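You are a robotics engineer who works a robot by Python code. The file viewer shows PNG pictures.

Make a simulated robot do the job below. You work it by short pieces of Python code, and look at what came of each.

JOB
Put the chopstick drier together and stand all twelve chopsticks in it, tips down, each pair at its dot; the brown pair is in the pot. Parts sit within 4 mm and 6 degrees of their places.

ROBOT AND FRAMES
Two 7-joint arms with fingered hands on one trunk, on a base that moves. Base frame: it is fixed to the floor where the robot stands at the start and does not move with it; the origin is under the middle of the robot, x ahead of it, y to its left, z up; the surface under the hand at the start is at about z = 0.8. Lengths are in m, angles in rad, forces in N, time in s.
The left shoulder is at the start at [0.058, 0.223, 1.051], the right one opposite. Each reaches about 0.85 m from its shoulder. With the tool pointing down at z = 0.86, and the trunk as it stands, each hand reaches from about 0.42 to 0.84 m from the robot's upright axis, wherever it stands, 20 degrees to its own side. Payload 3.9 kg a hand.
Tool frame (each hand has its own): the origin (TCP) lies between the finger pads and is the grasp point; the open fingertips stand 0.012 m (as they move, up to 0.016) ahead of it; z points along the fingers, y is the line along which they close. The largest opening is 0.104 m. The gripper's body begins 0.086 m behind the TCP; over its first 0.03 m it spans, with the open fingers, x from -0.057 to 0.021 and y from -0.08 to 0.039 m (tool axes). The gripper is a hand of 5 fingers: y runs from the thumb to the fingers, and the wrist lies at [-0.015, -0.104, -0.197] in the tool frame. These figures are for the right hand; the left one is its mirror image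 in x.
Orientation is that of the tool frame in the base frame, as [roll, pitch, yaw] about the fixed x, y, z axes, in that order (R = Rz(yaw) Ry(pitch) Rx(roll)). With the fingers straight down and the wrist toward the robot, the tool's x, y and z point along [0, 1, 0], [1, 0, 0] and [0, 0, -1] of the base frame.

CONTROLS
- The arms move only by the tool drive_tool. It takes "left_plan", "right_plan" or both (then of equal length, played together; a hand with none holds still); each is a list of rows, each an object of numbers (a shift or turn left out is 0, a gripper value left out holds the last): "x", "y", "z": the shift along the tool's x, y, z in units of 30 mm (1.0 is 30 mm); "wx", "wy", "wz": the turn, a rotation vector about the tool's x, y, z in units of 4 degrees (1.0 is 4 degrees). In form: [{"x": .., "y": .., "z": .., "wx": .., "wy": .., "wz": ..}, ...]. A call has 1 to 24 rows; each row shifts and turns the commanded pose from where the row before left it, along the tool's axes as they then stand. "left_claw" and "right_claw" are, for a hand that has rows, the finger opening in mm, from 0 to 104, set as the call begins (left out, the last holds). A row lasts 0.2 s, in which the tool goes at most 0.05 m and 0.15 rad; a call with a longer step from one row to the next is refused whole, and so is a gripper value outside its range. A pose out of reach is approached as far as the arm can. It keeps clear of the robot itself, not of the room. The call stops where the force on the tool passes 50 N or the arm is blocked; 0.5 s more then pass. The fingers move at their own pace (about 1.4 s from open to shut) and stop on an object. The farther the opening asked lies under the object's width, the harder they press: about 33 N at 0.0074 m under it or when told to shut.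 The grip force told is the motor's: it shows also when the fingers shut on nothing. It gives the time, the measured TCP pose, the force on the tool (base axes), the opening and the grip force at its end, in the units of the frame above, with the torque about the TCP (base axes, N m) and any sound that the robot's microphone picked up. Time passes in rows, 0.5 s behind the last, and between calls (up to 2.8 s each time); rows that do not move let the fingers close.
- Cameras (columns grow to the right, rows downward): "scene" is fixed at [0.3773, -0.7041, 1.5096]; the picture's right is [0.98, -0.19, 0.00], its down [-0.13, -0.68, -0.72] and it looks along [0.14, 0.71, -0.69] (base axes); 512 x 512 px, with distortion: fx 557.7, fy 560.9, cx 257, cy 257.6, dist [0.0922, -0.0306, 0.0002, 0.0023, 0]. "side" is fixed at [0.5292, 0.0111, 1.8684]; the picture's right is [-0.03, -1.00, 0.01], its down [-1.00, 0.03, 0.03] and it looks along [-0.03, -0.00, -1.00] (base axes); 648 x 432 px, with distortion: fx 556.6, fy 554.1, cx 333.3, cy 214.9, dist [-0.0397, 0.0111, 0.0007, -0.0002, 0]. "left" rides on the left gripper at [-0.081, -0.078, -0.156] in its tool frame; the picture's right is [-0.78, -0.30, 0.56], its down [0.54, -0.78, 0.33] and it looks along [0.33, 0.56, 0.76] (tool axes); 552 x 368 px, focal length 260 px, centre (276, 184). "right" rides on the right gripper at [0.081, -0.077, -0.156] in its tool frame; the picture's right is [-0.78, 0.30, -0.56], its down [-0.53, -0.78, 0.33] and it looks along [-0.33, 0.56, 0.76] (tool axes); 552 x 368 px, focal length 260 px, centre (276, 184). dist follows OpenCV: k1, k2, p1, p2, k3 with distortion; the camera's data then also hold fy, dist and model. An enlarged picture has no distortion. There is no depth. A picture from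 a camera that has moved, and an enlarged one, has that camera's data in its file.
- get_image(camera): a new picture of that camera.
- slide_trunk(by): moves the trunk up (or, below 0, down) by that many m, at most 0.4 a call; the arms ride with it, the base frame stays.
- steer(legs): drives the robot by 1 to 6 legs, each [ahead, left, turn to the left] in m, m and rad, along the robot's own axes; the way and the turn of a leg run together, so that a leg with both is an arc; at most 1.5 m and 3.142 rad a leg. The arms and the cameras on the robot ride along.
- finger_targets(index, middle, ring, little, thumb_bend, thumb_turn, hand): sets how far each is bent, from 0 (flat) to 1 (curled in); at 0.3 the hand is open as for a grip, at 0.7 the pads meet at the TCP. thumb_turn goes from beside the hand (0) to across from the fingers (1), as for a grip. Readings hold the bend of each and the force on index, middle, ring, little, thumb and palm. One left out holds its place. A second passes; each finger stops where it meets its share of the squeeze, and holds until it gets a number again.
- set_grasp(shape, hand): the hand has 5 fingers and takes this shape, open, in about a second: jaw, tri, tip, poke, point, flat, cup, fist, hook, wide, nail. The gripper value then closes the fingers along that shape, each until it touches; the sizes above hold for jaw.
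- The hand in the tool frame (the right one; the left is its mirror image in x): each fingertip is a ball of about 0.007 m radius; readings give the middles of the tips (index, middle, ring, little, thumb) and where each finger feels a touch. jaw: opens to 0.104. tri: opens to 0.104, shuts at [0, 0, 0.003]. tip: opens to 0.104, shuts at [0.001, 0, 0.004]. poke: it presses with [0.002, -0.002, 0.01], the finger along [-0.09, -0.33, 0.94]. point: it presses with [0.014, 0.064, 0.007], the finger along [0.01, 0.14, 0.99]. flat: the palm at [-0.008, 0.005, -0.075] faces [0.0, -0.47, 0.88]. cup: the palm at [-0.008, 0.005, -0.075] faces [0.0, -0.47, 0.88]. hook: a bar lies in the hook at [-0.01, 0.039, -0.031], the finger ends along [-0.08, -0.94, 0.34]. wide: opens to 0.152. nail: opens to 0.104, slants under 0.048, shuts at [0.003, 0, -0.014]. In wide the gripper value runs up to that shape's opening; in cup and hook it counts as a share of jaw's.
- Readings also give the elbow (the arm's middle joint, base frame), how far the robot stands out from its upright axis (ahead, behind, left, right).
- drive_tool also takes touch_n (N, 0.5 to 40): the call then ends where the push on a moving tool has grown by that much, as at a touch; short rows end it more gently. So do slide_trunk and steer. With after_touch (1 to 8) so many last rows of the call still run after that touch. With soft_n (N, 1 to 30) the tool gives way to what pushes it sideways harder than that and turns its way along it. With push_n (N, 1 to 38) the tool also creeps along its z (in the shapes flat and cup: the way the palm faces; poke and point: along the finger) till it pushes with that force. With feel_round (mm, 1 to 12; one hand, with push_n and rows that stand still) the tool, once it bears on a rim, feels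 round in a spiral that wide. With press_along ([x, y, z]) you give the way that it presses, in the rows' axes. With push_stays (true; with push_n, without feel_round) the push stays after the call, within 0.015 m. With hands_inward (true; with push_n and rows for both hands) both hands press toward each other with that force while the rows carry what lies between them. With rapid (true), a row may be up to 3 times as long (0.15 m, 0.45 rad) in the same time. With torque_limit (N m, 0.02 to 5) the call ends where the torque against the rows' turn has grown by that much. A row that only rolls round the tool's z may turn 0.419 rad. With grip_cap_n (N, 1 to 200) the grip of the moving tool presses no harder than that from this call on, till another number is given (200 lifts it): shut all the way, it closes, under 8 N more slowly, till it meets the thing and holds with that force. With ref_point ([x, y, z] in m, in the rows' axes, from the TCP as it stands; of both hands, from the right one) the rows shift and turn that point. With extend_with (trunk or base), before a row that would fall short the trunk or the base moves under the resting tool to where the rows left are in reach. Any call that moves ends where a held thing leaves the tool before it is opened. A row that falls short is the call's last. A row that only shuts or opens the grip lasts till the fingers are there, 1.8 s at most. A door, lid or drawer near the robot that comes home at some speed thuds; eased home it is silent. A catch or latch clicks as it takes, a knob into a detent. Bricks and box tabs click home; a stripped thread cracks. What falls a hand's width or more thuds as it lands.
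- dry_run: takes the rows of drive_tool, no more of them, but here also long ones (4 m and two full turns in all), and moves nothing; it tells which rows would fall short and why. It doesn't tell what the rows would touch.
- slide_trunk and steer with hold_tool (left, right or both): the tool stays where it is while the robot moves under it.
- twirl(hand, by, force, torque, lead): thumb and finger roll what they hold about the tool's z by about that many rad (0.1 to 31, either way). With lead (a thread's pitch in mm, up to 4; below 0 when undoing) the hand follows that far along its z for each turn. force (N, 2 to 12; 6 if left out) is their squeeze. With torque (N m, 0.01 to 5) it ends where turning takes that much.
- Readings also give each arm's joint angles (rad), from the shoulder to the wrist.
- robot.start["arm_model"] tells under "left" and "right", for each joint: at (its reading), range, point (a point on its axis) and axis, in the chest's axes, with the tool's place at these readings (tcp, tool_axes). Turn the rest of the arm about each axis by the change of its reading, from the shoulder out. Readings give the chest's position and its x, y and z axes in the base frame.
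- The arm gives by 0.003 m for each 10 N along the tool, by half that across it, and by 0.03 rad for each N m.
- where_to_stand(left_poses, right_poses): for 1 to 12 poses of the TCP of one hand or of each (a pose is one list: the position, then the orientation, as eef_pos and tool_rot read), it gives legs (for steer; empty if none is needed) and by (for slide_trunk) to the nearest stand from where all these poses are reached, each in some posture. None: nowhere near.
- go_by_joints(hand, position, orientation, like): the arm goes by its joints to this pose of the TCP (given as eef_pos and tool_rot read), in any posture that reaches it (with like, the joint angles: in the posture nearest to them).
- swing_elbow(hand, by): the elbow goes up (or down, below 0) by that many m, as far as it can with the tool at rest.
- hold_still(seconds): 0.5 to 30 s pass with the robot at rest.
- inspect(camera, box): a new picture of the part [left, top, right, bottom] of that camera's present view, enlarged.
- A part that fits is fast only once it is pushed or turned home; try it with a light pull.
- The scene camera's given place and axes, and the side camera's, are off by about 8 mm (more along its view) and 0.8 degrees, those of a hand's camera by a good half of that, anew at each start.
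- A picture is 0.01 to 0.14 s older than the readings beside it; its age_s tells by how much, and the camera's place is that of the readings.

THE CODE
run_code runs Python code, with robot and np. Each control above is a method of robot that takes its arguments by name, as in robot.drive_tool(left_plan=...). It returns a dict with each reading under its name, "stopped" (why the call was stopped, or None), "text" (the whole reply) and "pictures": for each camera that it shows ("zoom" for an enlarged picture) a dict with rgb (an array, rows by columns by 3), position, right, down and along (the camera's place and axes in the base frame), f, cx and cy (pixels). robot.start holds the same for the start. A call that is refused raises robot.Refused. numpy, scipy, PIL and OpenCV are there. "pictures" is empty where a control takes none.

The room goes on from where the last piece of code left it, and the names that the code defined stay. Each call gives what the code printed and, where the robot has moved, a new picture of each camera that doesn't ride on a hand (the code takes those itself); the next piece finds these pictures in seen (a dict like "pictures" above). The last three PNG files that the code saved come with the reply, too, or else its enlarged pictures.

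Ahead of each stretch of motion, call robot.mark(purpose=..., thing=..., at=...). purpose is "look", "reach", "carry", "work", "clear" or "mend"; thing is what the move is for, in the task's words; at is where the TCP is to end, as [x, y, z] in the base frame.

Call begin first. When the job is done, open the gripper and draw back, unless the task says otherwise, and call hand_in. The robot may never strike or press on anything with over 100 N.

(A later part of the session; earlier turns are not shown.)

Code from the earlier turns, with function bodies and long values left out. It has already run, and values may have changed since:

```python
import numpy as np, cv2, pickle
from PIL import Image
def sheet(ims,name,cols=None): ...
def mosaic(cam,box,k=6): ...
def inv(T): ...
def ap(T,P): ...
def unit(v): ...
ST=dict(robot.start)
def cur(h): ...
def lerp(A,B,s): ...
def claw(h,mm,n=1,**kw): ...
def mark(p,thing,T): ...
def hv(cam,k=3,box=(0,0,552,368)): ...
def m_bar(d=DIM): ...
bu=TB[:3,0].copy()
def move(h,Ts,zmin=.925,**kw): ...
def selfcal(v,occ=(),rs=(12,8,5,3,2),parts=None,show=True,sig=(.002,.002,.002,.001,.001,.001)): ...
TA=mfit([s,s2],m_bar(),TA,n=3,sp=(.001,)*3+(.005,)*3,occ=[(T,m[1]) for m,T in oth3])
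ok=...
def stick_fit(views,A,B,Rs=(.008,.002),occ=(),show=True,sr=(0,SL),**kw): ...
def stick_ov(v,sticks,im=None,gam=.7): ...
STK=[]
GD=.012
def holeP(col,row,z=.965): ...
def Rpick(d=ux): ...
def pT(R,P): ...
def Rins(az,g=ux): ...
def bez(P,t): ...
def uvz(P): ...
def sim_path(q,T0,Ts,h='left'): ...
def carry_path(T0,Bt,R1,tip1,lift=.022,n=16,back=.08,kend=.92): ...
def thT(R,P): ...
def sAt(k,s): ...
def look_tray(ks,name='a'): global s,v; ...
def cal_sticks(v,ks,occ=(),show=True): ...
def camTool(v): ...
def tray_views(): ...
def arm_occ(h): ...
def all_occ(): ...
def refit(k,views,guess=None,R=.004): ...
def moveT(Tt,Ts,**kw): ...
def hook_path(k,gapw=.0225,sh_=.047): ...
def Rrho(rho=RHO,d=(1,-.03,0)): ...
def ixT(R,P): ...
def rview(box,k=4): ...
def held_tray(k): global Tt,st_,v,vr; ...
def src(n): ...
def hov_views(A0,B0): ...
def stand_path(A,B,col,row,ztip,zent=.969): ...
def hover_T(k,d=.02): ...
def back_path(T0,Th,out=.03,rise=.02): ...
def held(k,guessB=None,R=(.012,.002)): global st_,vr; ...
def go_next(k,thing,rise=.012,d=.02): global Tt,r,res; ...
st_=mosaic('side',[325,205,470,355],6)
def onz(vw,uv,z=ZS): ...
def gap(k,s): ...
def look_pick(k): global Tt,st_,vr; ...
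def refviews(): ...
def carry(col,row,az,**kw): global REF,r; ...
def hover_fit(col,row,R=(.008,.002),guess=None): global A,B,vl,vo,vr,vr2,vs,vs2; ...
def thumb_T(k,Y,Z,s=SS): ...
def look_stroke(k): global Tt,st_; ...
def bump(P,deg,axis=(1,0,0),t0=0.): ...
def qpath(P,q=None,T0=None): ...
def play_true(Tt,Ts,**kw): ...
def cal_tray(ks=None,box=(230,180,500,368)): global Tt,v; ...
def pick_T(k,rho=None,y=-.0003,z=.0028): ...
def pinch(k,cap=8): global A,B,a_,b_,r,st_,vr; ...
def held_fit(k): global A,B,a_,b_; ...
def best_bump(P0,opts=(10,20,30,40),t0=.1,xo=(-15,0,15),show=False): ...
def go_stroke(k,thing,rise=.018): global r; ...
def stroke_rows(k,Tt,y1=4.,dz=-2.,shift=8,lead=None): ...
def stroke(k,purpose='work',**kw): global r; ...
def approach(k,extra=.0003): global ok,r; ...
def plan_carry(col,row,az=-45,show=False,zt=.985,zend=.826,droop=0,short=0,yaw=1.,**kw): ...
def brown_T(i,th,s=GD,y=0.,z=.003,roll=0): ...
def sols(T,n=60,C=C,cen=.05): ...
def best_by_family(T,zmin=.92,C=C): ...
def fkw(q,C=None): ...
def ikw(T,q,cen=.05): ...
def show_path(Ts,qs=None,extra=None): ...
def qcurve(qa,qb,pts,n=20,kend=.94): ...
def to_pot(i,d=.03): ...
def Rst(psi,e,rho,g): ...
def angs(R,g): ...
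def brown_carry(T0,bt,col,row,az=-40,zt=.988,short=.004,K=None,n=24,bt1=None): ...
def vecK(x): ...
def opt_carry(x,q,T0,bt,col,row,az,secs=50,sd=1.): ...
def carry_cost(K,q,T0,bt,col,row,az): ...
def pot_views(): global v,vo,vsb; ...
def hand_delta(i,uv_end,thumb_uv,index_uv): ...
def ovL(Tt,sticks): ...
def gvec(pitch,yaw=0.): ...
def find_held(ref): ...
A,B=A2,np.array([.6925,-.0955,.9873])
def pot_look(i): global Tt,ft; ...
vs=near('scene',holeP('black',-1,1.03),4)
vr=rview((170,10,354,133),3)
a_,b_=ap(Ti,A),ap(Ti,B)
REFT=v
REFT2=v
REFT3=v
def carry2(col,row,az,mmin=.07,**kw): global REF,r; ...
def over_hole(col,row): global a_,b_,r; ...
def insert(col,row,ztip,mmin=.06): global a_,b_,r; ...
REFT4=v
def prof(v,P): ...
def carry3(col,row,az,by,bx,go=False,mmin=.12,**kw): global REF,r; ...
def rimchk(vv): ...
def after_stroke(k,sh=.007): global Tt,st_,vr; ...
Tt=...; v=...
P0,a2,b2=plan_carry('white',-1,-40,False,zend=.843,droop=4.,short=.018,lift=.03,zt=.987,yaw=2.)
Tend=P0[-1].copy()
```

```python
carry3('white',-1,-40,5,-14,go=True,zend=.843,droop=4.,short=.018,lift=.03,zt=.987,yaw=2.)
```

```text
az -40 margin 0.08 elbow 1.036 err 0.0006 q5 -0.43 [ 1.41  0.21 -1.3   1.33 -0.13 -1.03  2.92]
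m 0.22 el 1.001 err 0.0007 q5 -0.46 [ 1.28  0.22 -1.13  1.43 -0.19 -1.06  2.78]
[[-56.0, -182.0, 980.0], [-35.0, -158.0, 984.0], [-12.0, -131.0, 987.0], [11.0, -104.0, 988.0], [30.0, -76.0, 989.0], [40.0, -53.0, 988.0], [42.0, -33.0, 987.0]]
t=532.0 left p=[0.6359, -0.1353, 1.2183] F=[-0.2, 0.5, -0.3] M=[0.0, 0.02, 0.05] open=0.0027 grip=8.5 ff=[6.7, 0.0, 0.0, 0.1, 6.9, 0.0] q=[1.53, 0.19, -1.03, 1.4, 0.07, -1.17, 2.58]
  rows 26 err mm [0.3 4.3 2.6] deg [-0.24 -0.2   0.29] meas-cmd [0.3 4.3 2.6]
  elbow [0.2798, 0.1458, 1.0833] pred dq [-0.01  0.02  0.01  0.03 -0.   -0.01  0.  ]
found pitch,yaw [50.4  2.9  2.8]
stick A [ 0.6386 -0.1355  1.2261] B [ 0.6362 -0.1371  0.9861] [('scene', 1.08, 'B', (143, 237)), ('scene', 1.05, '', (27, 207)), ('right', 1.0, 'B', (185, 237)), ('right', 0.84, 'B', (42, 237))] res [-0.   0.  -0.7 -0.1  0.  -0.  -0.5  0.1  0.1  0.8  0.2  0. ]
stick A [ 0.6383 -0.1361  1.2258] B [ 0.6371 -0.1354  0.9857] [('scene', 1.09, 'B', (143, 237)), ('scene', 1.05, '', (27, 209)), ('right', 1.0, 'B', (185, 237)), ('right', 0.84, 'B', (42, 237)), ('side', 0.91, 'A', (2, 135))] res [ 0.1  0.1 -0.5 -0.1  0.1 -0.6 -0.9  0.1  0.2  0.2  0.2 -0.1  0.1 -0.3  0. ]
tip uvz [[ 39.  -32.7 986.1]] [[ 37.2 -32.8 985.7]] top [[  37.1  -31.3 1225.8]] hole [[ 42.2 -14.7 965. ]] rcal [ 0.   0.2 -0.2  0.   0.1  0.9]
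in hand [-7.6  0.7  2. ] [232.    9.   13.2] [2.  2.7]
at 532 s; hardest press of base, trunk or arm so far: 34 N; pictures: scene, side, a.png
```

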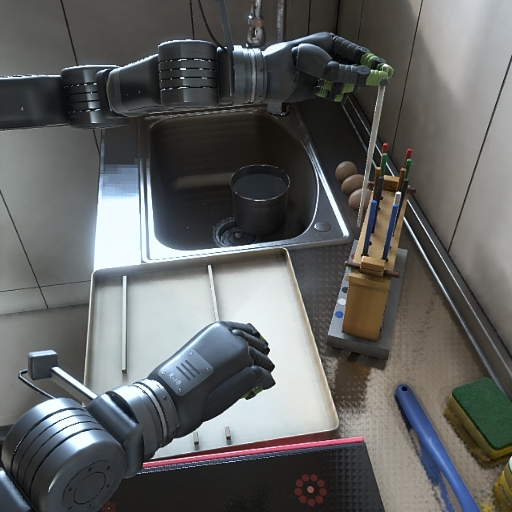

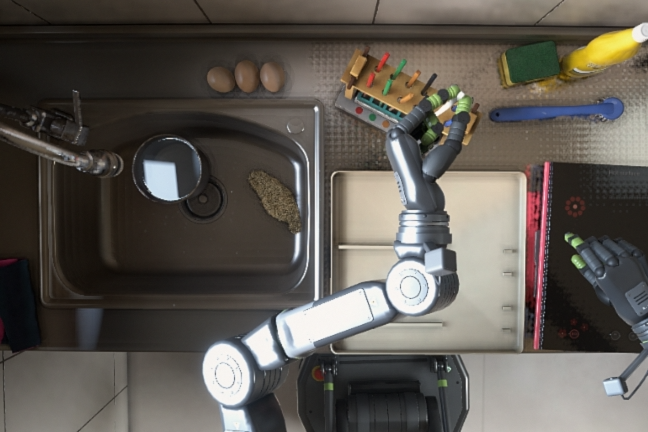

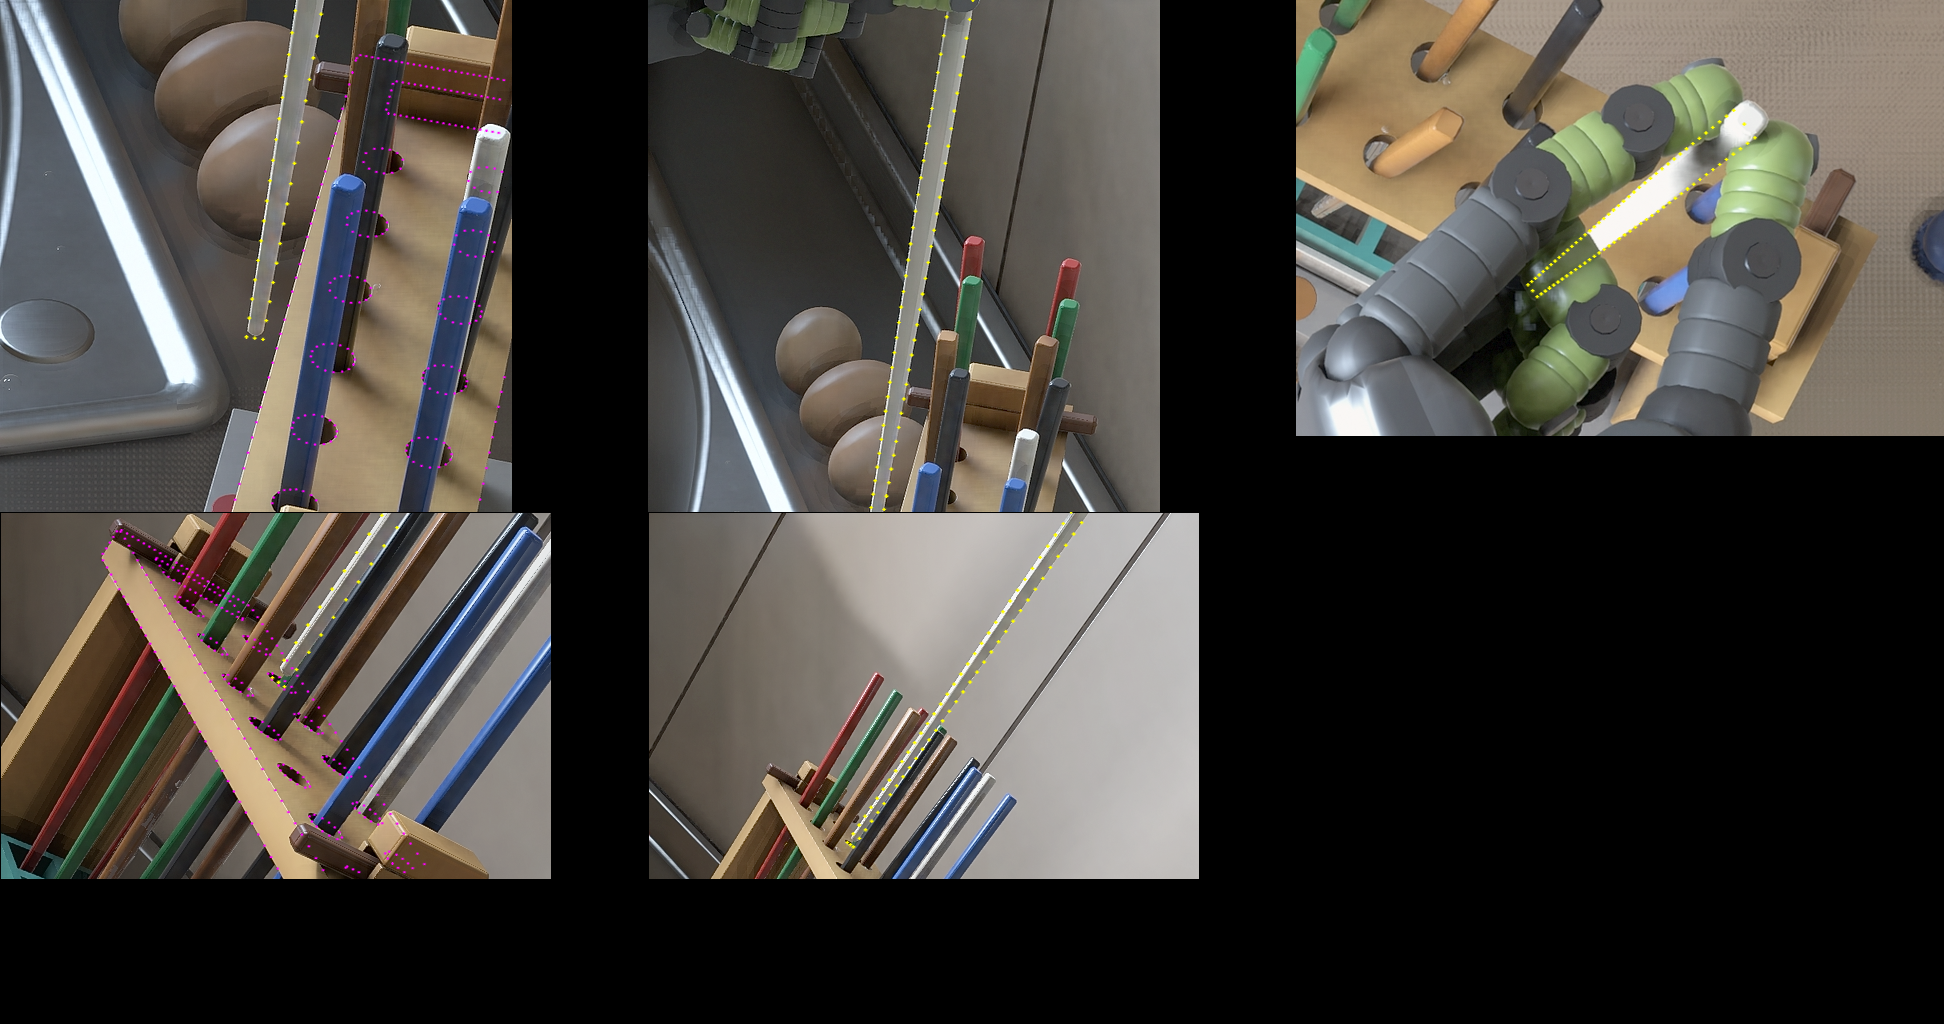

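```python
def crop(vv,c,h=40,s=6):
    im=vv.rgb[int(c[1])-h:int(c[1])+h,int(c[0])-h:int(c[0])+h]; return np.array(Image.fromarray(im).resize((2*h*s,2*h*s),Image.BICUBIC))
cs=vs.proj(np.array([B]))[0]; cr=vr.proj(np.array([B]))[0]; print(cs,cr)
sheet([crop(vs,cs),crop(vr,cr)],'a')
def tri2(vs_,ps):
    M=np.zeros((3,3)); b=np.zeros(3); L=[]
    for vv,p in zip(vs_,ps):
        from scipy.optimize import least_squares
        L.append((vv,np.array(p,float)))
    s=least_squares(lambda X: np.concatenate([vv.proj(np.array([X]))[0]-p for vv,p in L]),B,x_scale=.001,diff_step=None)
    return s.x,s.fun
X,res=tri2([vs,vr],[(256,333),(285.5,159)]); print((uvz(X)*1000).round(1),res.round(1))
```

```text
[254.253  337.7026] [277.9145 169.7804]
[[ 38.5 -32.8 989.2]] [-1.2 -2.6  0.6  3.1]
at 532 s; hardest press of base, trunk or arm so far: 34 N; pictures: a.png
```

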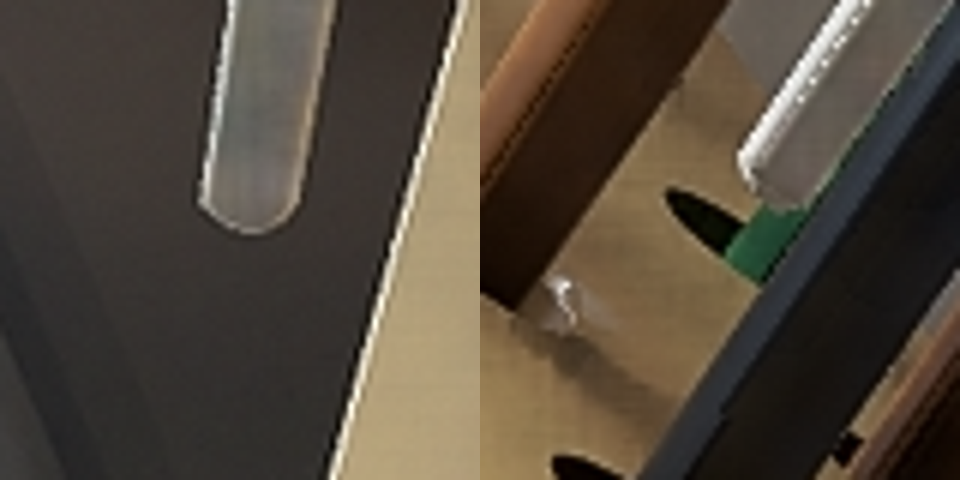

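```python
X,res=tri2([vs,vr],[(255.8,331.2),(286.2,159.8)]); print((uvz(X)*1000).round(1),res.round(1))
d=unit(A-B); B=(X+(B+d*(X[2]-B[2])))/2; A=B+.24*d; print((uvz([A,B])*1000).round(1))
over_hole('white',-1)
cr=vr.proj(np.array([B]))[0]; print(cr); sheet([crop(vr,cr)],'b')
```

```text
[[ 38.5 -32.7 989.4]] [-0.7 -1.5  0.4  1.7]
[[  37.8  -31.3 1229.4]
 [  37.8  -32.7  989.4]]
turn deg 1.5 shift mm [ 13.8 -12.4]
(np.float64(0.16), np.float64(0.995), np.float64(0.0006))
t=533.5 left p=[0.6448, -0.1436, 1.2036] F=[-0.8, -0.2, 0.2] M=[0.02, 0.01, 0.0] open=0.0024 grip=7.9 ff=[6.6, 0.0, 0.1, 0.1, 6.7, 0.0] q=[1.51, 0.17, -1.05, 1.36, 0.02, -1.12, 2.63]
  rows 5 err mm [ 0.9  1.4 -1.2] deg [0.15 0.42 0.08] meas-cmd [ 0.9  1.4 -1.2]
  elbow [0.2778, 0.1403, 1.0777] pred dq [ 0.    0.01 -0.01 -0.    0.01  0.    0.  ]
stick A [ 0.6449 -0.1483  1.2188] B [ 0.6489 -0.1443  0.9789] [('scene', 1.07, '', (152, 171)), ('scene', 1.04, '', (35, 171)), ('right', 1.01, 'B', (194, 237)), ('right', 0.6, 'B', (24, 237))] res [ 0.1  0.1  0.1 -0.   0.1 -0.2 -0.1 -0.1  0.1 -0.1 -0. ]
stick A [ 0.6438 -0.1493  1.2189] B [ 0.6488 -0.1445  0.979 ] [('scene', 1.06, '', (150, 171)), ('scene', 1.04, '', (33, 171)), ('right', 1.01, 'B', (194, 237)), ('right', 0.59, 'B', (24, 237)), ('side', 0.47, 'A', (2, 143))] res [-0.1  0.  -0.5 -0.2  0.2 -0.2 -0.   0.2  0.2 -0.  -0.1 -0.8  0.2 -0. ]
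tip uvz [[ 39.3 -18.1 978.9]] [[ 39.5 -18.2 979. ]] top [[  46.1  -20.3 1218.9]] hole [[ 42.2 -14.7 965. ]] rcal [0.3 0.3 0.1 0.1 0.4 0.7]
in hand [-15.2  -5.5   2.3] [224.2   9.   11.3] [3.5 2.1]
[284.1866 134.4471]
at 534 s; hardest press of base, trunk or arm so far: 34 N; pictures: scene, side, a.png, b.png
```

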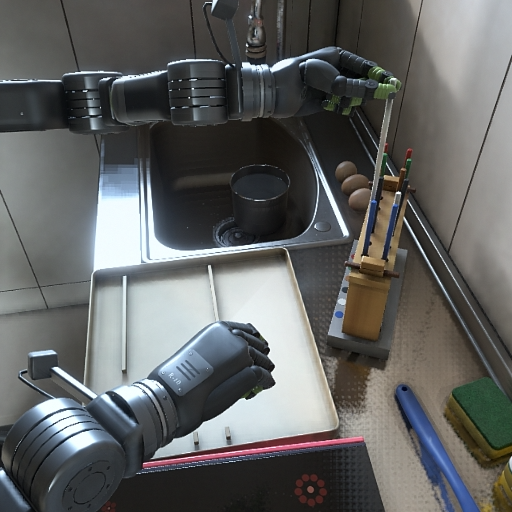

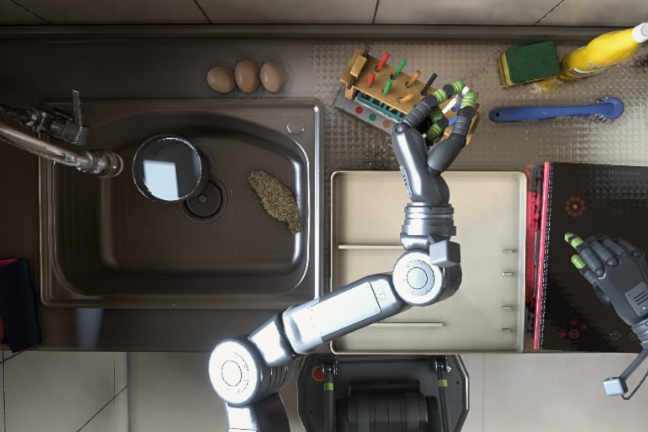

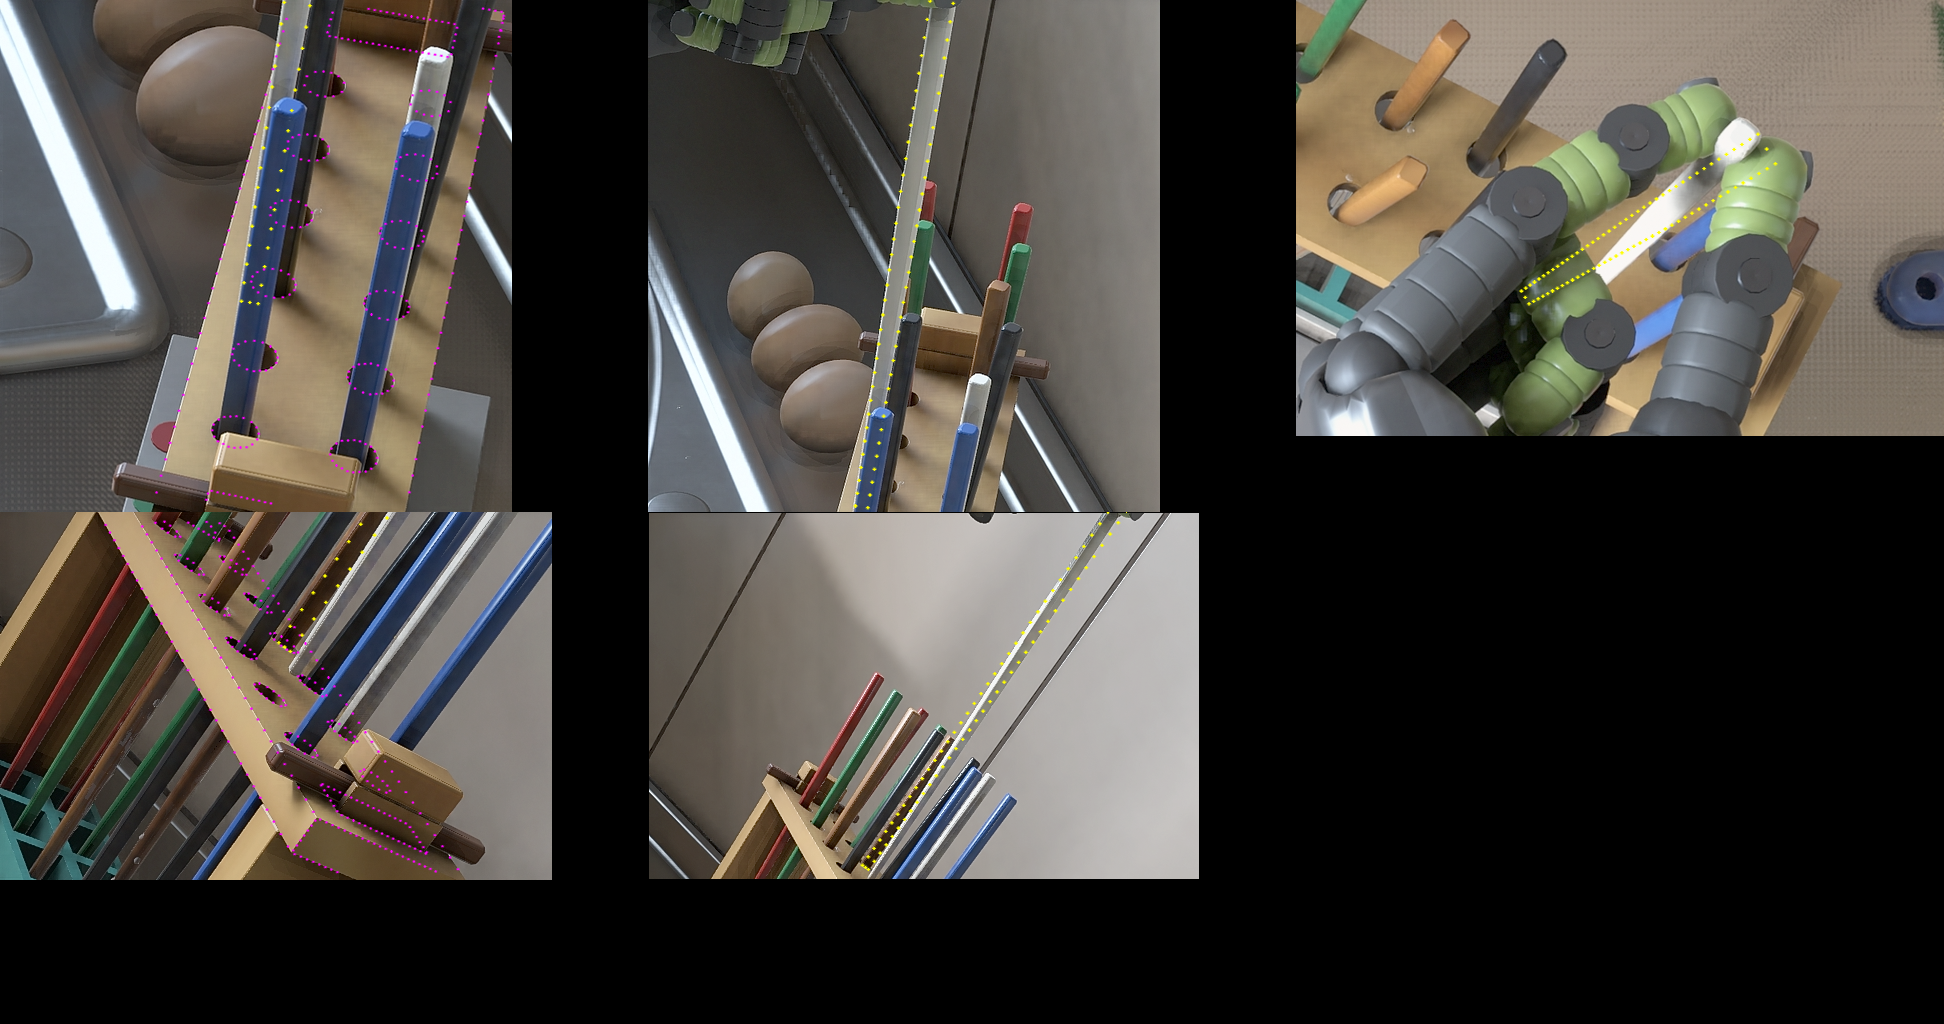

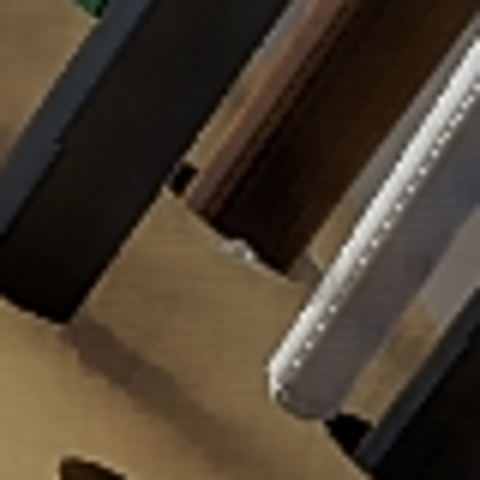

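```python
from scipy.optimize import least_squares
A0=ap(cur('left'),a_); z0=A0[2]-.24
s=least_squares(lambda p: vr.proj(np.array([[p[0],p[1],z0]]))[0]-[295.3,159.8],B[:2],x_scale=.001); B0=np.r_[s.x,z0]
print((uvz([A0,B0,ap(cur('left'),b_)])*1000).round(1))
hover_fit('white',-1,R=(.0022,.002),guess=(A0,B0))
print(vr.proj(np.array([B])))
```

```text
[[  40.8  -19.7 1214.7]
 [  42.5  -12.2  974.7]
 [  40.8  -16.6  974.7]]
stick A [ 0.6464 -0.1448  1.2157] B [ 0.6446 -0.1538  0.9759] [('scene', 1.04, '', (146, 164)), ('scene', 1.02, '', (28, 164)), ('right', 0.99, 'B', (189, 237)), ('right', 0.85, '', (21, 236))] res [ 0.   0.1 -0.  -0.  -0.  -0.  -0.  -0.  -0.  -0. ]
stick A [ 0.6466 -0.1448  1.2162] B [ 0.6436 -0.1543  0.9764] [('scene', 1.1, '', (146, 164)), ('scene', 1.05, '', (32, 164)), ('right', 0.99, 'B', (191, 237)), ('right', 0.85, '', (21, 236)), ('side', 0.97, 'A', (2, 146))] res [ 0.   0.1 -0.   0.2 -0.  -0.1  0.1  0.1 -0.1 -0.1  0.1 -0.3  0. ]
tip uvz [[ 49.7 -17.4 975.9]] [[ 50.6 -18.  976.4]] top [[  40.9  -19.9 1216.2]] hole [[ 42.2 -14.7 965. ]] rcal [0.2 0.2 0.  0.1 0.4 0.7]
[[280.0876 151.5445]]
at 534 s; hardest press of base, trunk or arm so far: 34 N; pictures: a.png
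```

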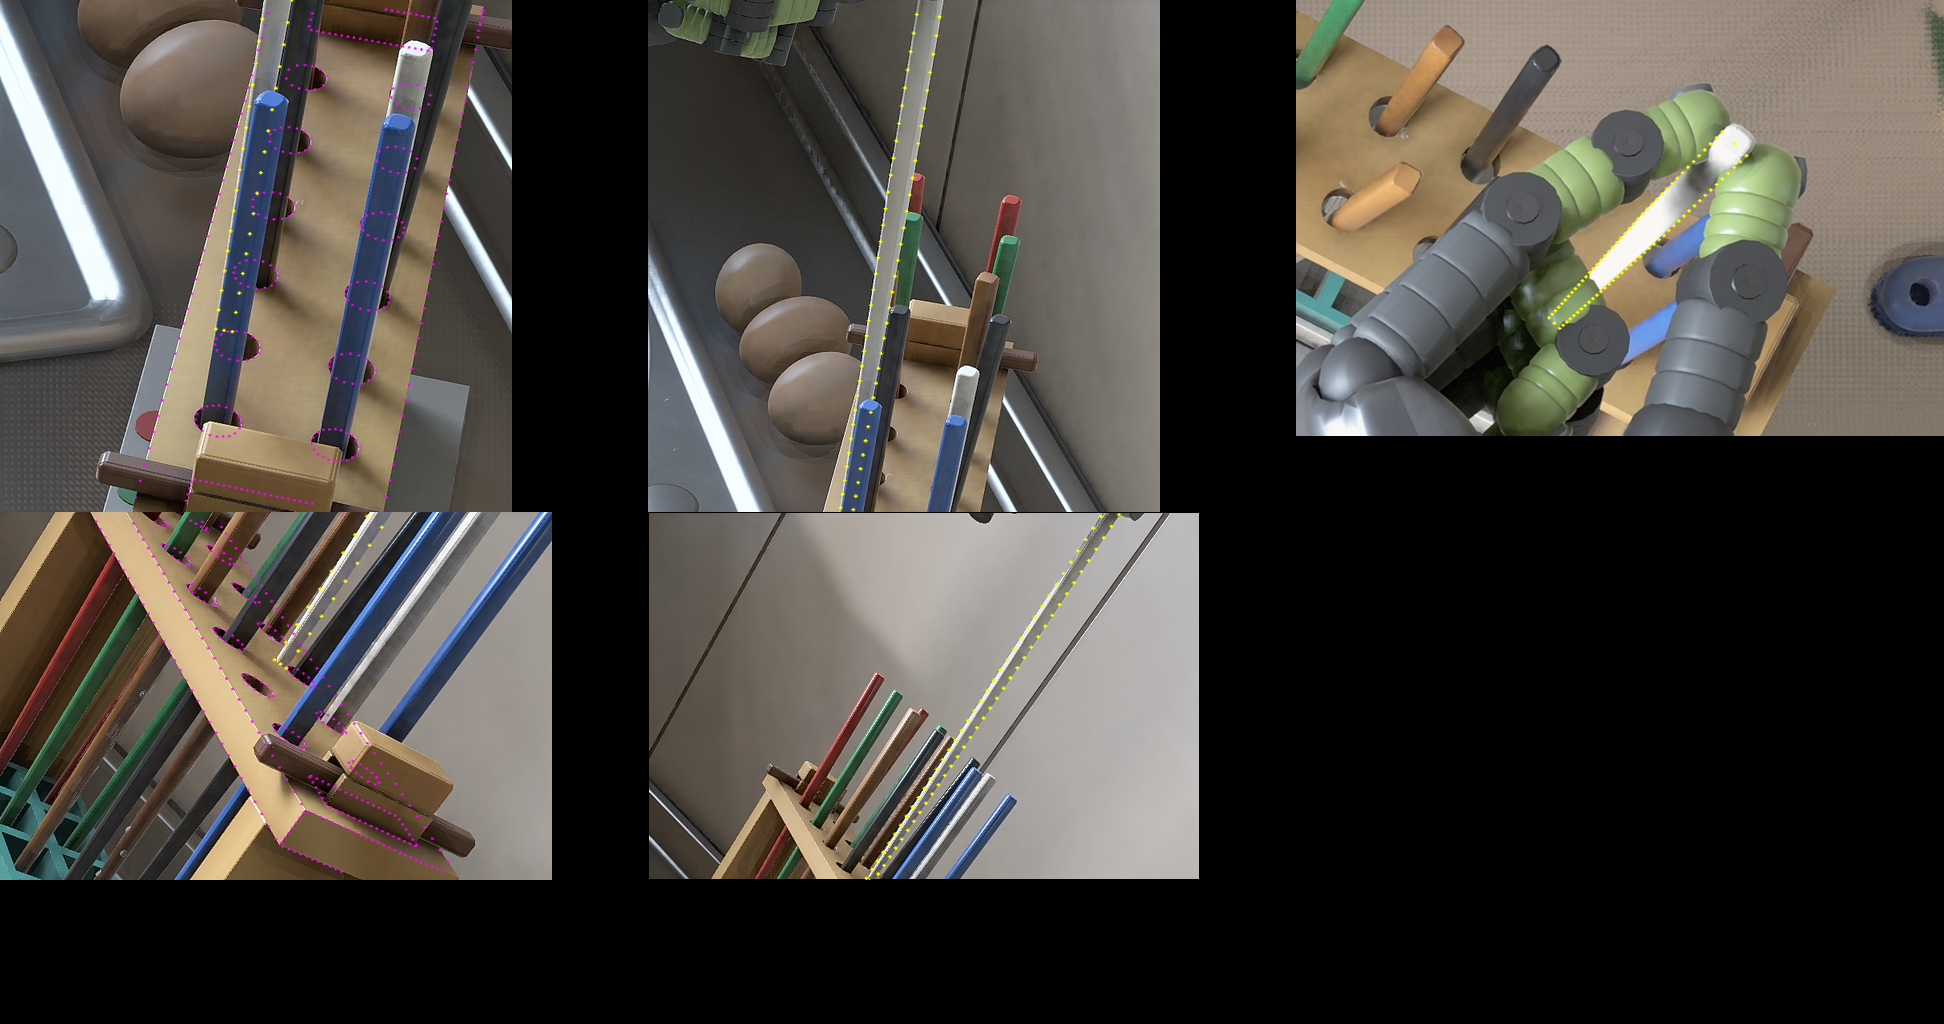

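```python
Ps=stand_path(A,B,'white',-1,.843,zent=.970); Ti=inv(cur('left')); a_,b_=ap(Ti,A),ap(Ti,B)
mark('carry','white chopstick',Ps[0])
r=move('left',Ps[:1],ref='meas',v=.004,w=.015,zmin=.91)
hover_fit('white',-1,R=(.003,.002))
Ti=inv(cur('left')); a2,b2=ap(Ti,A),ap(Ti,B); g=unit(b2-a2); print('in hand',(a2*1000).round(1),(b2*1000).round(1),np.degrees(g[1:]).round(1))
```

```text
turn deg 2.5 shift mm [6.9 5.8]
t=534.8 left p=[0.6447, -0.1454, 1.2001] F=[-0.1, -0.2, -0.4] M=[-0.01, 0.0, 0.02] open=0.0024 grip=7.6 ff=[6.8, 0.0, 0.1, 0.0, 6.6, 0.1] q=[1.5, 0.17, -1.07, 1.37, -0.03, -1.11, 2.64]
  rows 6 err mm [ 0.2 -0.8 -0.3] deg [-0.46  0.07 -0.08] meas-cmd [ 1.   0.6 -1.5]
  elbow [0.2789, 0.1382, 1.0728] pred dq [-0.   -0.    0.01 -0.   -0.    0.    0.  ]
stick A [ 0.6462 -0.1462  1.2126] B [ 0.6505 -0.1494  0.9726] [('scene', 1.14, '', (147, 162)), ('scene', 1.06, '', (33, 162)), ('right', 0.99, 'B', (191, 237)), ('right', 0.85, '', (20, 236))] res [-0. -0. -0. -0.  0. -0.  0.  0. -0.  0.]
stick A [ 0.6462 -0.1463  1.2128] B [ 0.6504 -0.1494  0.9729] [('scene', 1.14, '', (147, 162)), ('scene', 1.06, '', (33, 162)), ('right', 0.99, 'B', (191, 237)), ('right', 0.85, '', (20, 236)), ('side', 0.91, 'A', (2, 146))] res [-0.  -0.   0.  -0.   0.  -0.   0.1  0.1 -0.  -0.  -0.  -0.3  0. ]
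tip uvz [[ 43.  -14.3 972.6]] [[ 43.1 -14.3 972.9]] top [[  42.4  -19.5 1212.8]] hole [[ 42.2 -14.7 965. ]] rcal [0.2 0.2 0.  0.1 0.4 0.7]
in hand [-12.8   0.3   1.4] [227.   -0.5  12.7] [-0.2  2.7]
at 535 s; hardest press of base, trunk or arm so far: 34 N; pictures: scene, side, a.png
```

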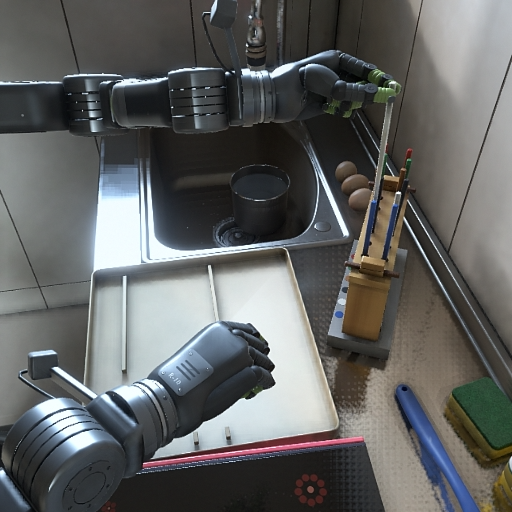

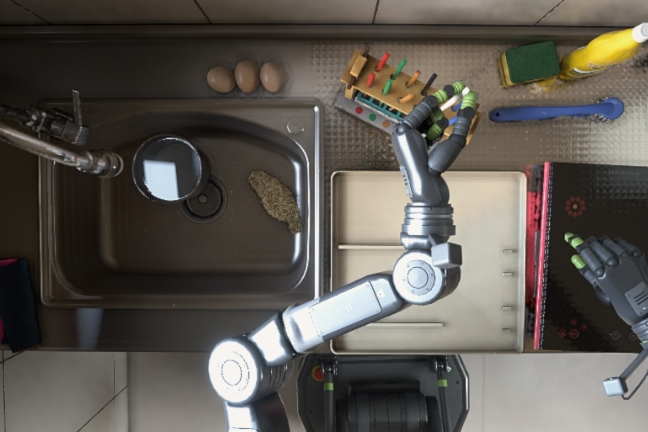

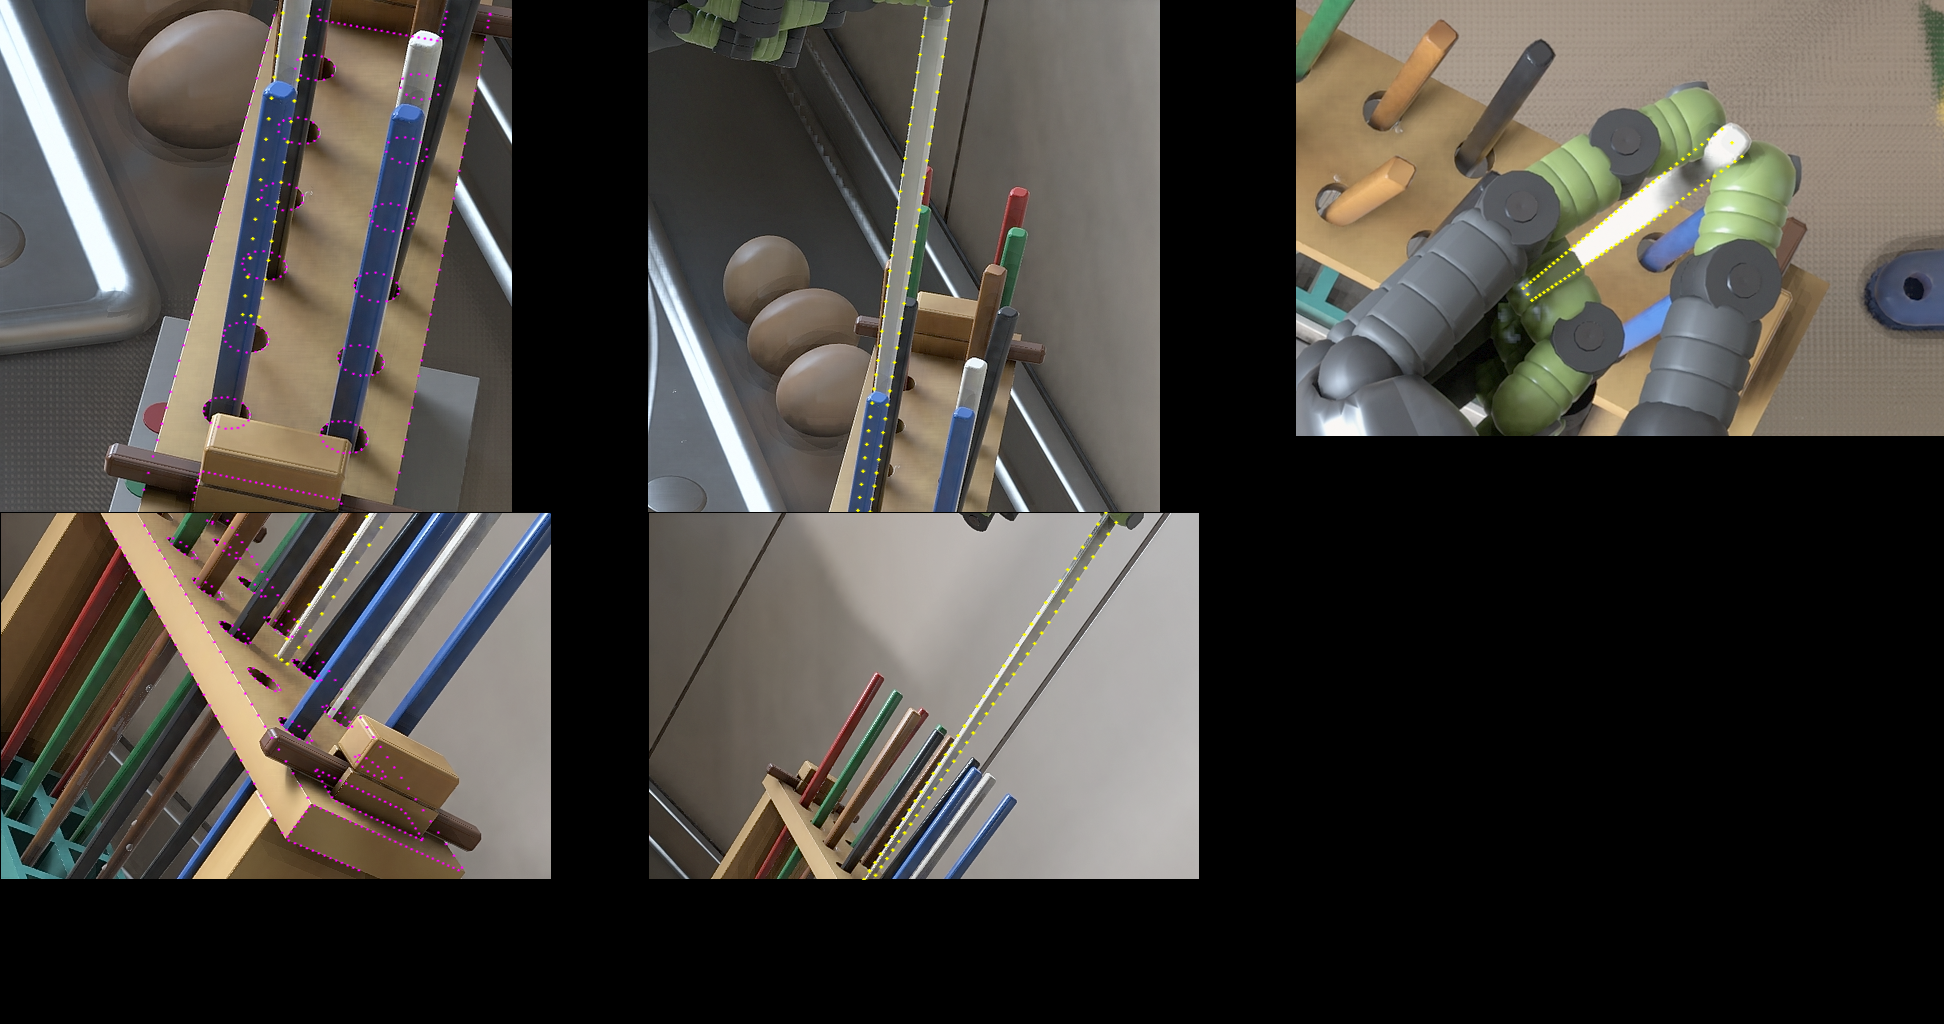

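```python
insert('white',-1,.843)
```

```text
turn deg 0.2 shift mm [0.1 1. ]
(array([ 1.2781,  0.196 , -1.1533,  1.372 , -0.2833, -1.0178,  2.8349]), np.float64(0.17), np.float64(1.001), np.float64(0.0002))
STOPPED: stopped in row 3 (left hand): the force on the tool changed by as much as was asked; the commanded pose now lies on the row's line, as far along as the tool got
t=536.1 left p=[0.6429, -0.1448, 1.1921] F=[-0.1, -0.6, 0.8] M=[0.0, 0.01, 0.0] open=0.0023 grip=8.0 ff=[7.6, 0.0, 0.0, 0.0, 7.6, 0.1] q=[1.48, 0.17, -1.06, 1.38, -0.04, -1.1, 2.63]
  rows 14 err mm [ -3.9   1.6 121.9] deg [ 0.44  0.09 -0.18] meas-cmd [0. 0. 0.]
  elbow [0.2799, 0.1396, 1.0632] pred dq [ 0.2  -0.02  0.09  0.01  0.24 -0.09 -0.2 ]
[[42.8, -21.3, 1204.8], [41.1, -17.5, 964.8]]
at 536 s; hardest press of base, trunk or arm so far: 34 N; pictures: scene, side, a.png
```

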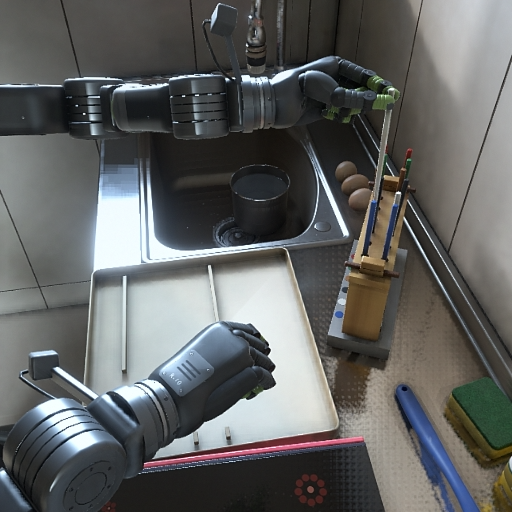

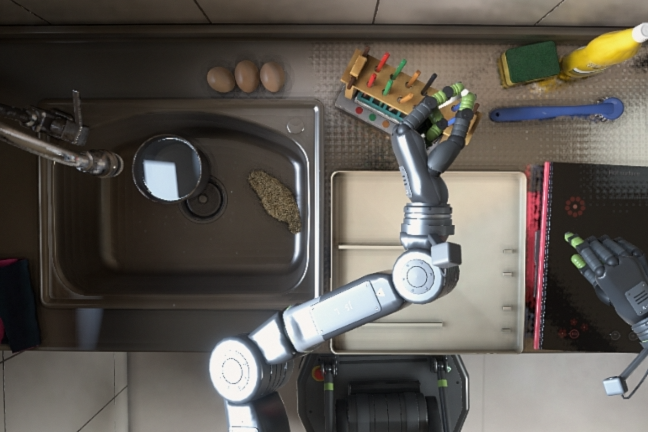

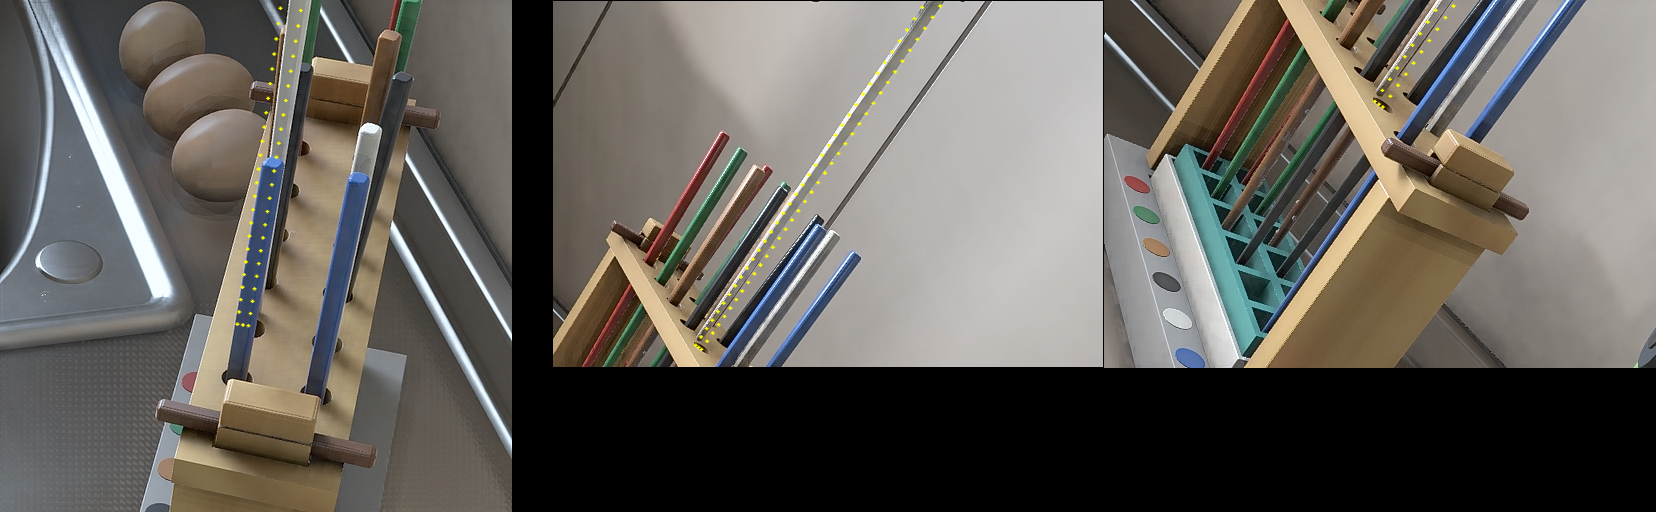

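```python
vr=rview((190,90,282,151),6); selfcal(vr,[],rs=(5,3,2),parts=[(m_bar(),TA)],show=False,sig=(.001,.001,.001,.0007,.0007,.0007))
c=vr.proj(np.array([holeP('white',-1)]))[0]; print(c,uvz(holeP('white',-1)))
Image.fromarray(crop(vr,c,60,6)).save('b.png')
A0=ap(cur('left'),a_); B0=holeP('white',-1)-.008*bu; B0[2]=.9655
hover_fit('white',-1,R=(.003,.002),guess=(A0,B0))
Ti=inv(cur('left')); a2,b2=ap(Ti,A),ap(Ti,B); g=unit(b2-a2); print('in hand',(a2*1000).round(1),(b2*1000).round(1),np.degrees(g[1:]).round(1))
print(r.get('left_touch'),ST['left_fingertips'])
```

```text
[179.7635 219.2222] [[ 0.0422 -0.0147  0.965 ]]
stick A [ 0.6462 -0.1463  1.2017] B [ 0.6555 -0.1401  0.962 ] [('scene', 1.15, '', (140, 156)), ('scene', 1.07, '', (28, 156)), ('right', 1.02, 'B', (185, 237)), ('right', 0.79, '', (17, 231))] res [-0.  -0.  -0.  -0.  -0.  -0.   0.1  0.   0.1  0. ]
stick A [ 0.6458 -0.1468  1.2015] B [ 0.6556 -0.14    0.9618] [('scene', 1.15, '', (140, 156)), ('scene', 1.07, '', (28, 156)), ('right', 1.02, 'B', (185, 237)), ('right', 0.79, '', (17, 231)), ('side', 0.81, 'A', (2, 17))] res [-0.  -0.  -0.1  0.  -0.  -0.1  0.1  0.2  0.1  0.1 -0.4 -0.2  0. ]
tip uvz [[ 32.4 -14.4 962. ]] [[ 32.3 -14.3 961.8]] top [[  42.9  -19.6 1201.5]] hole [[ 42.2 -14.7 965. ]] rcal [-0.2  0.2 -0.   0.1  0.7  0.9]
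in hand [-9.5  0.5  3.2] [230.1   8.7  14.3] [2.  2.7]
[[-0.0013, 0.0042, 0.0044], None, None, None, [-0.0007, -0.004, 0.0034]] [[-0.001, 0.0081, 0.0039], [0.0082, -0.0019, -0.0585], [0.0254, -0.0039, -0.0644], [0.0371, -0.0048, -0.0706], [-0.0003, -0.0093, 0.0035]]
at 536 s; hardest press of base, trunk or arm so far: 34 N; pictures: b.png, a.png
```

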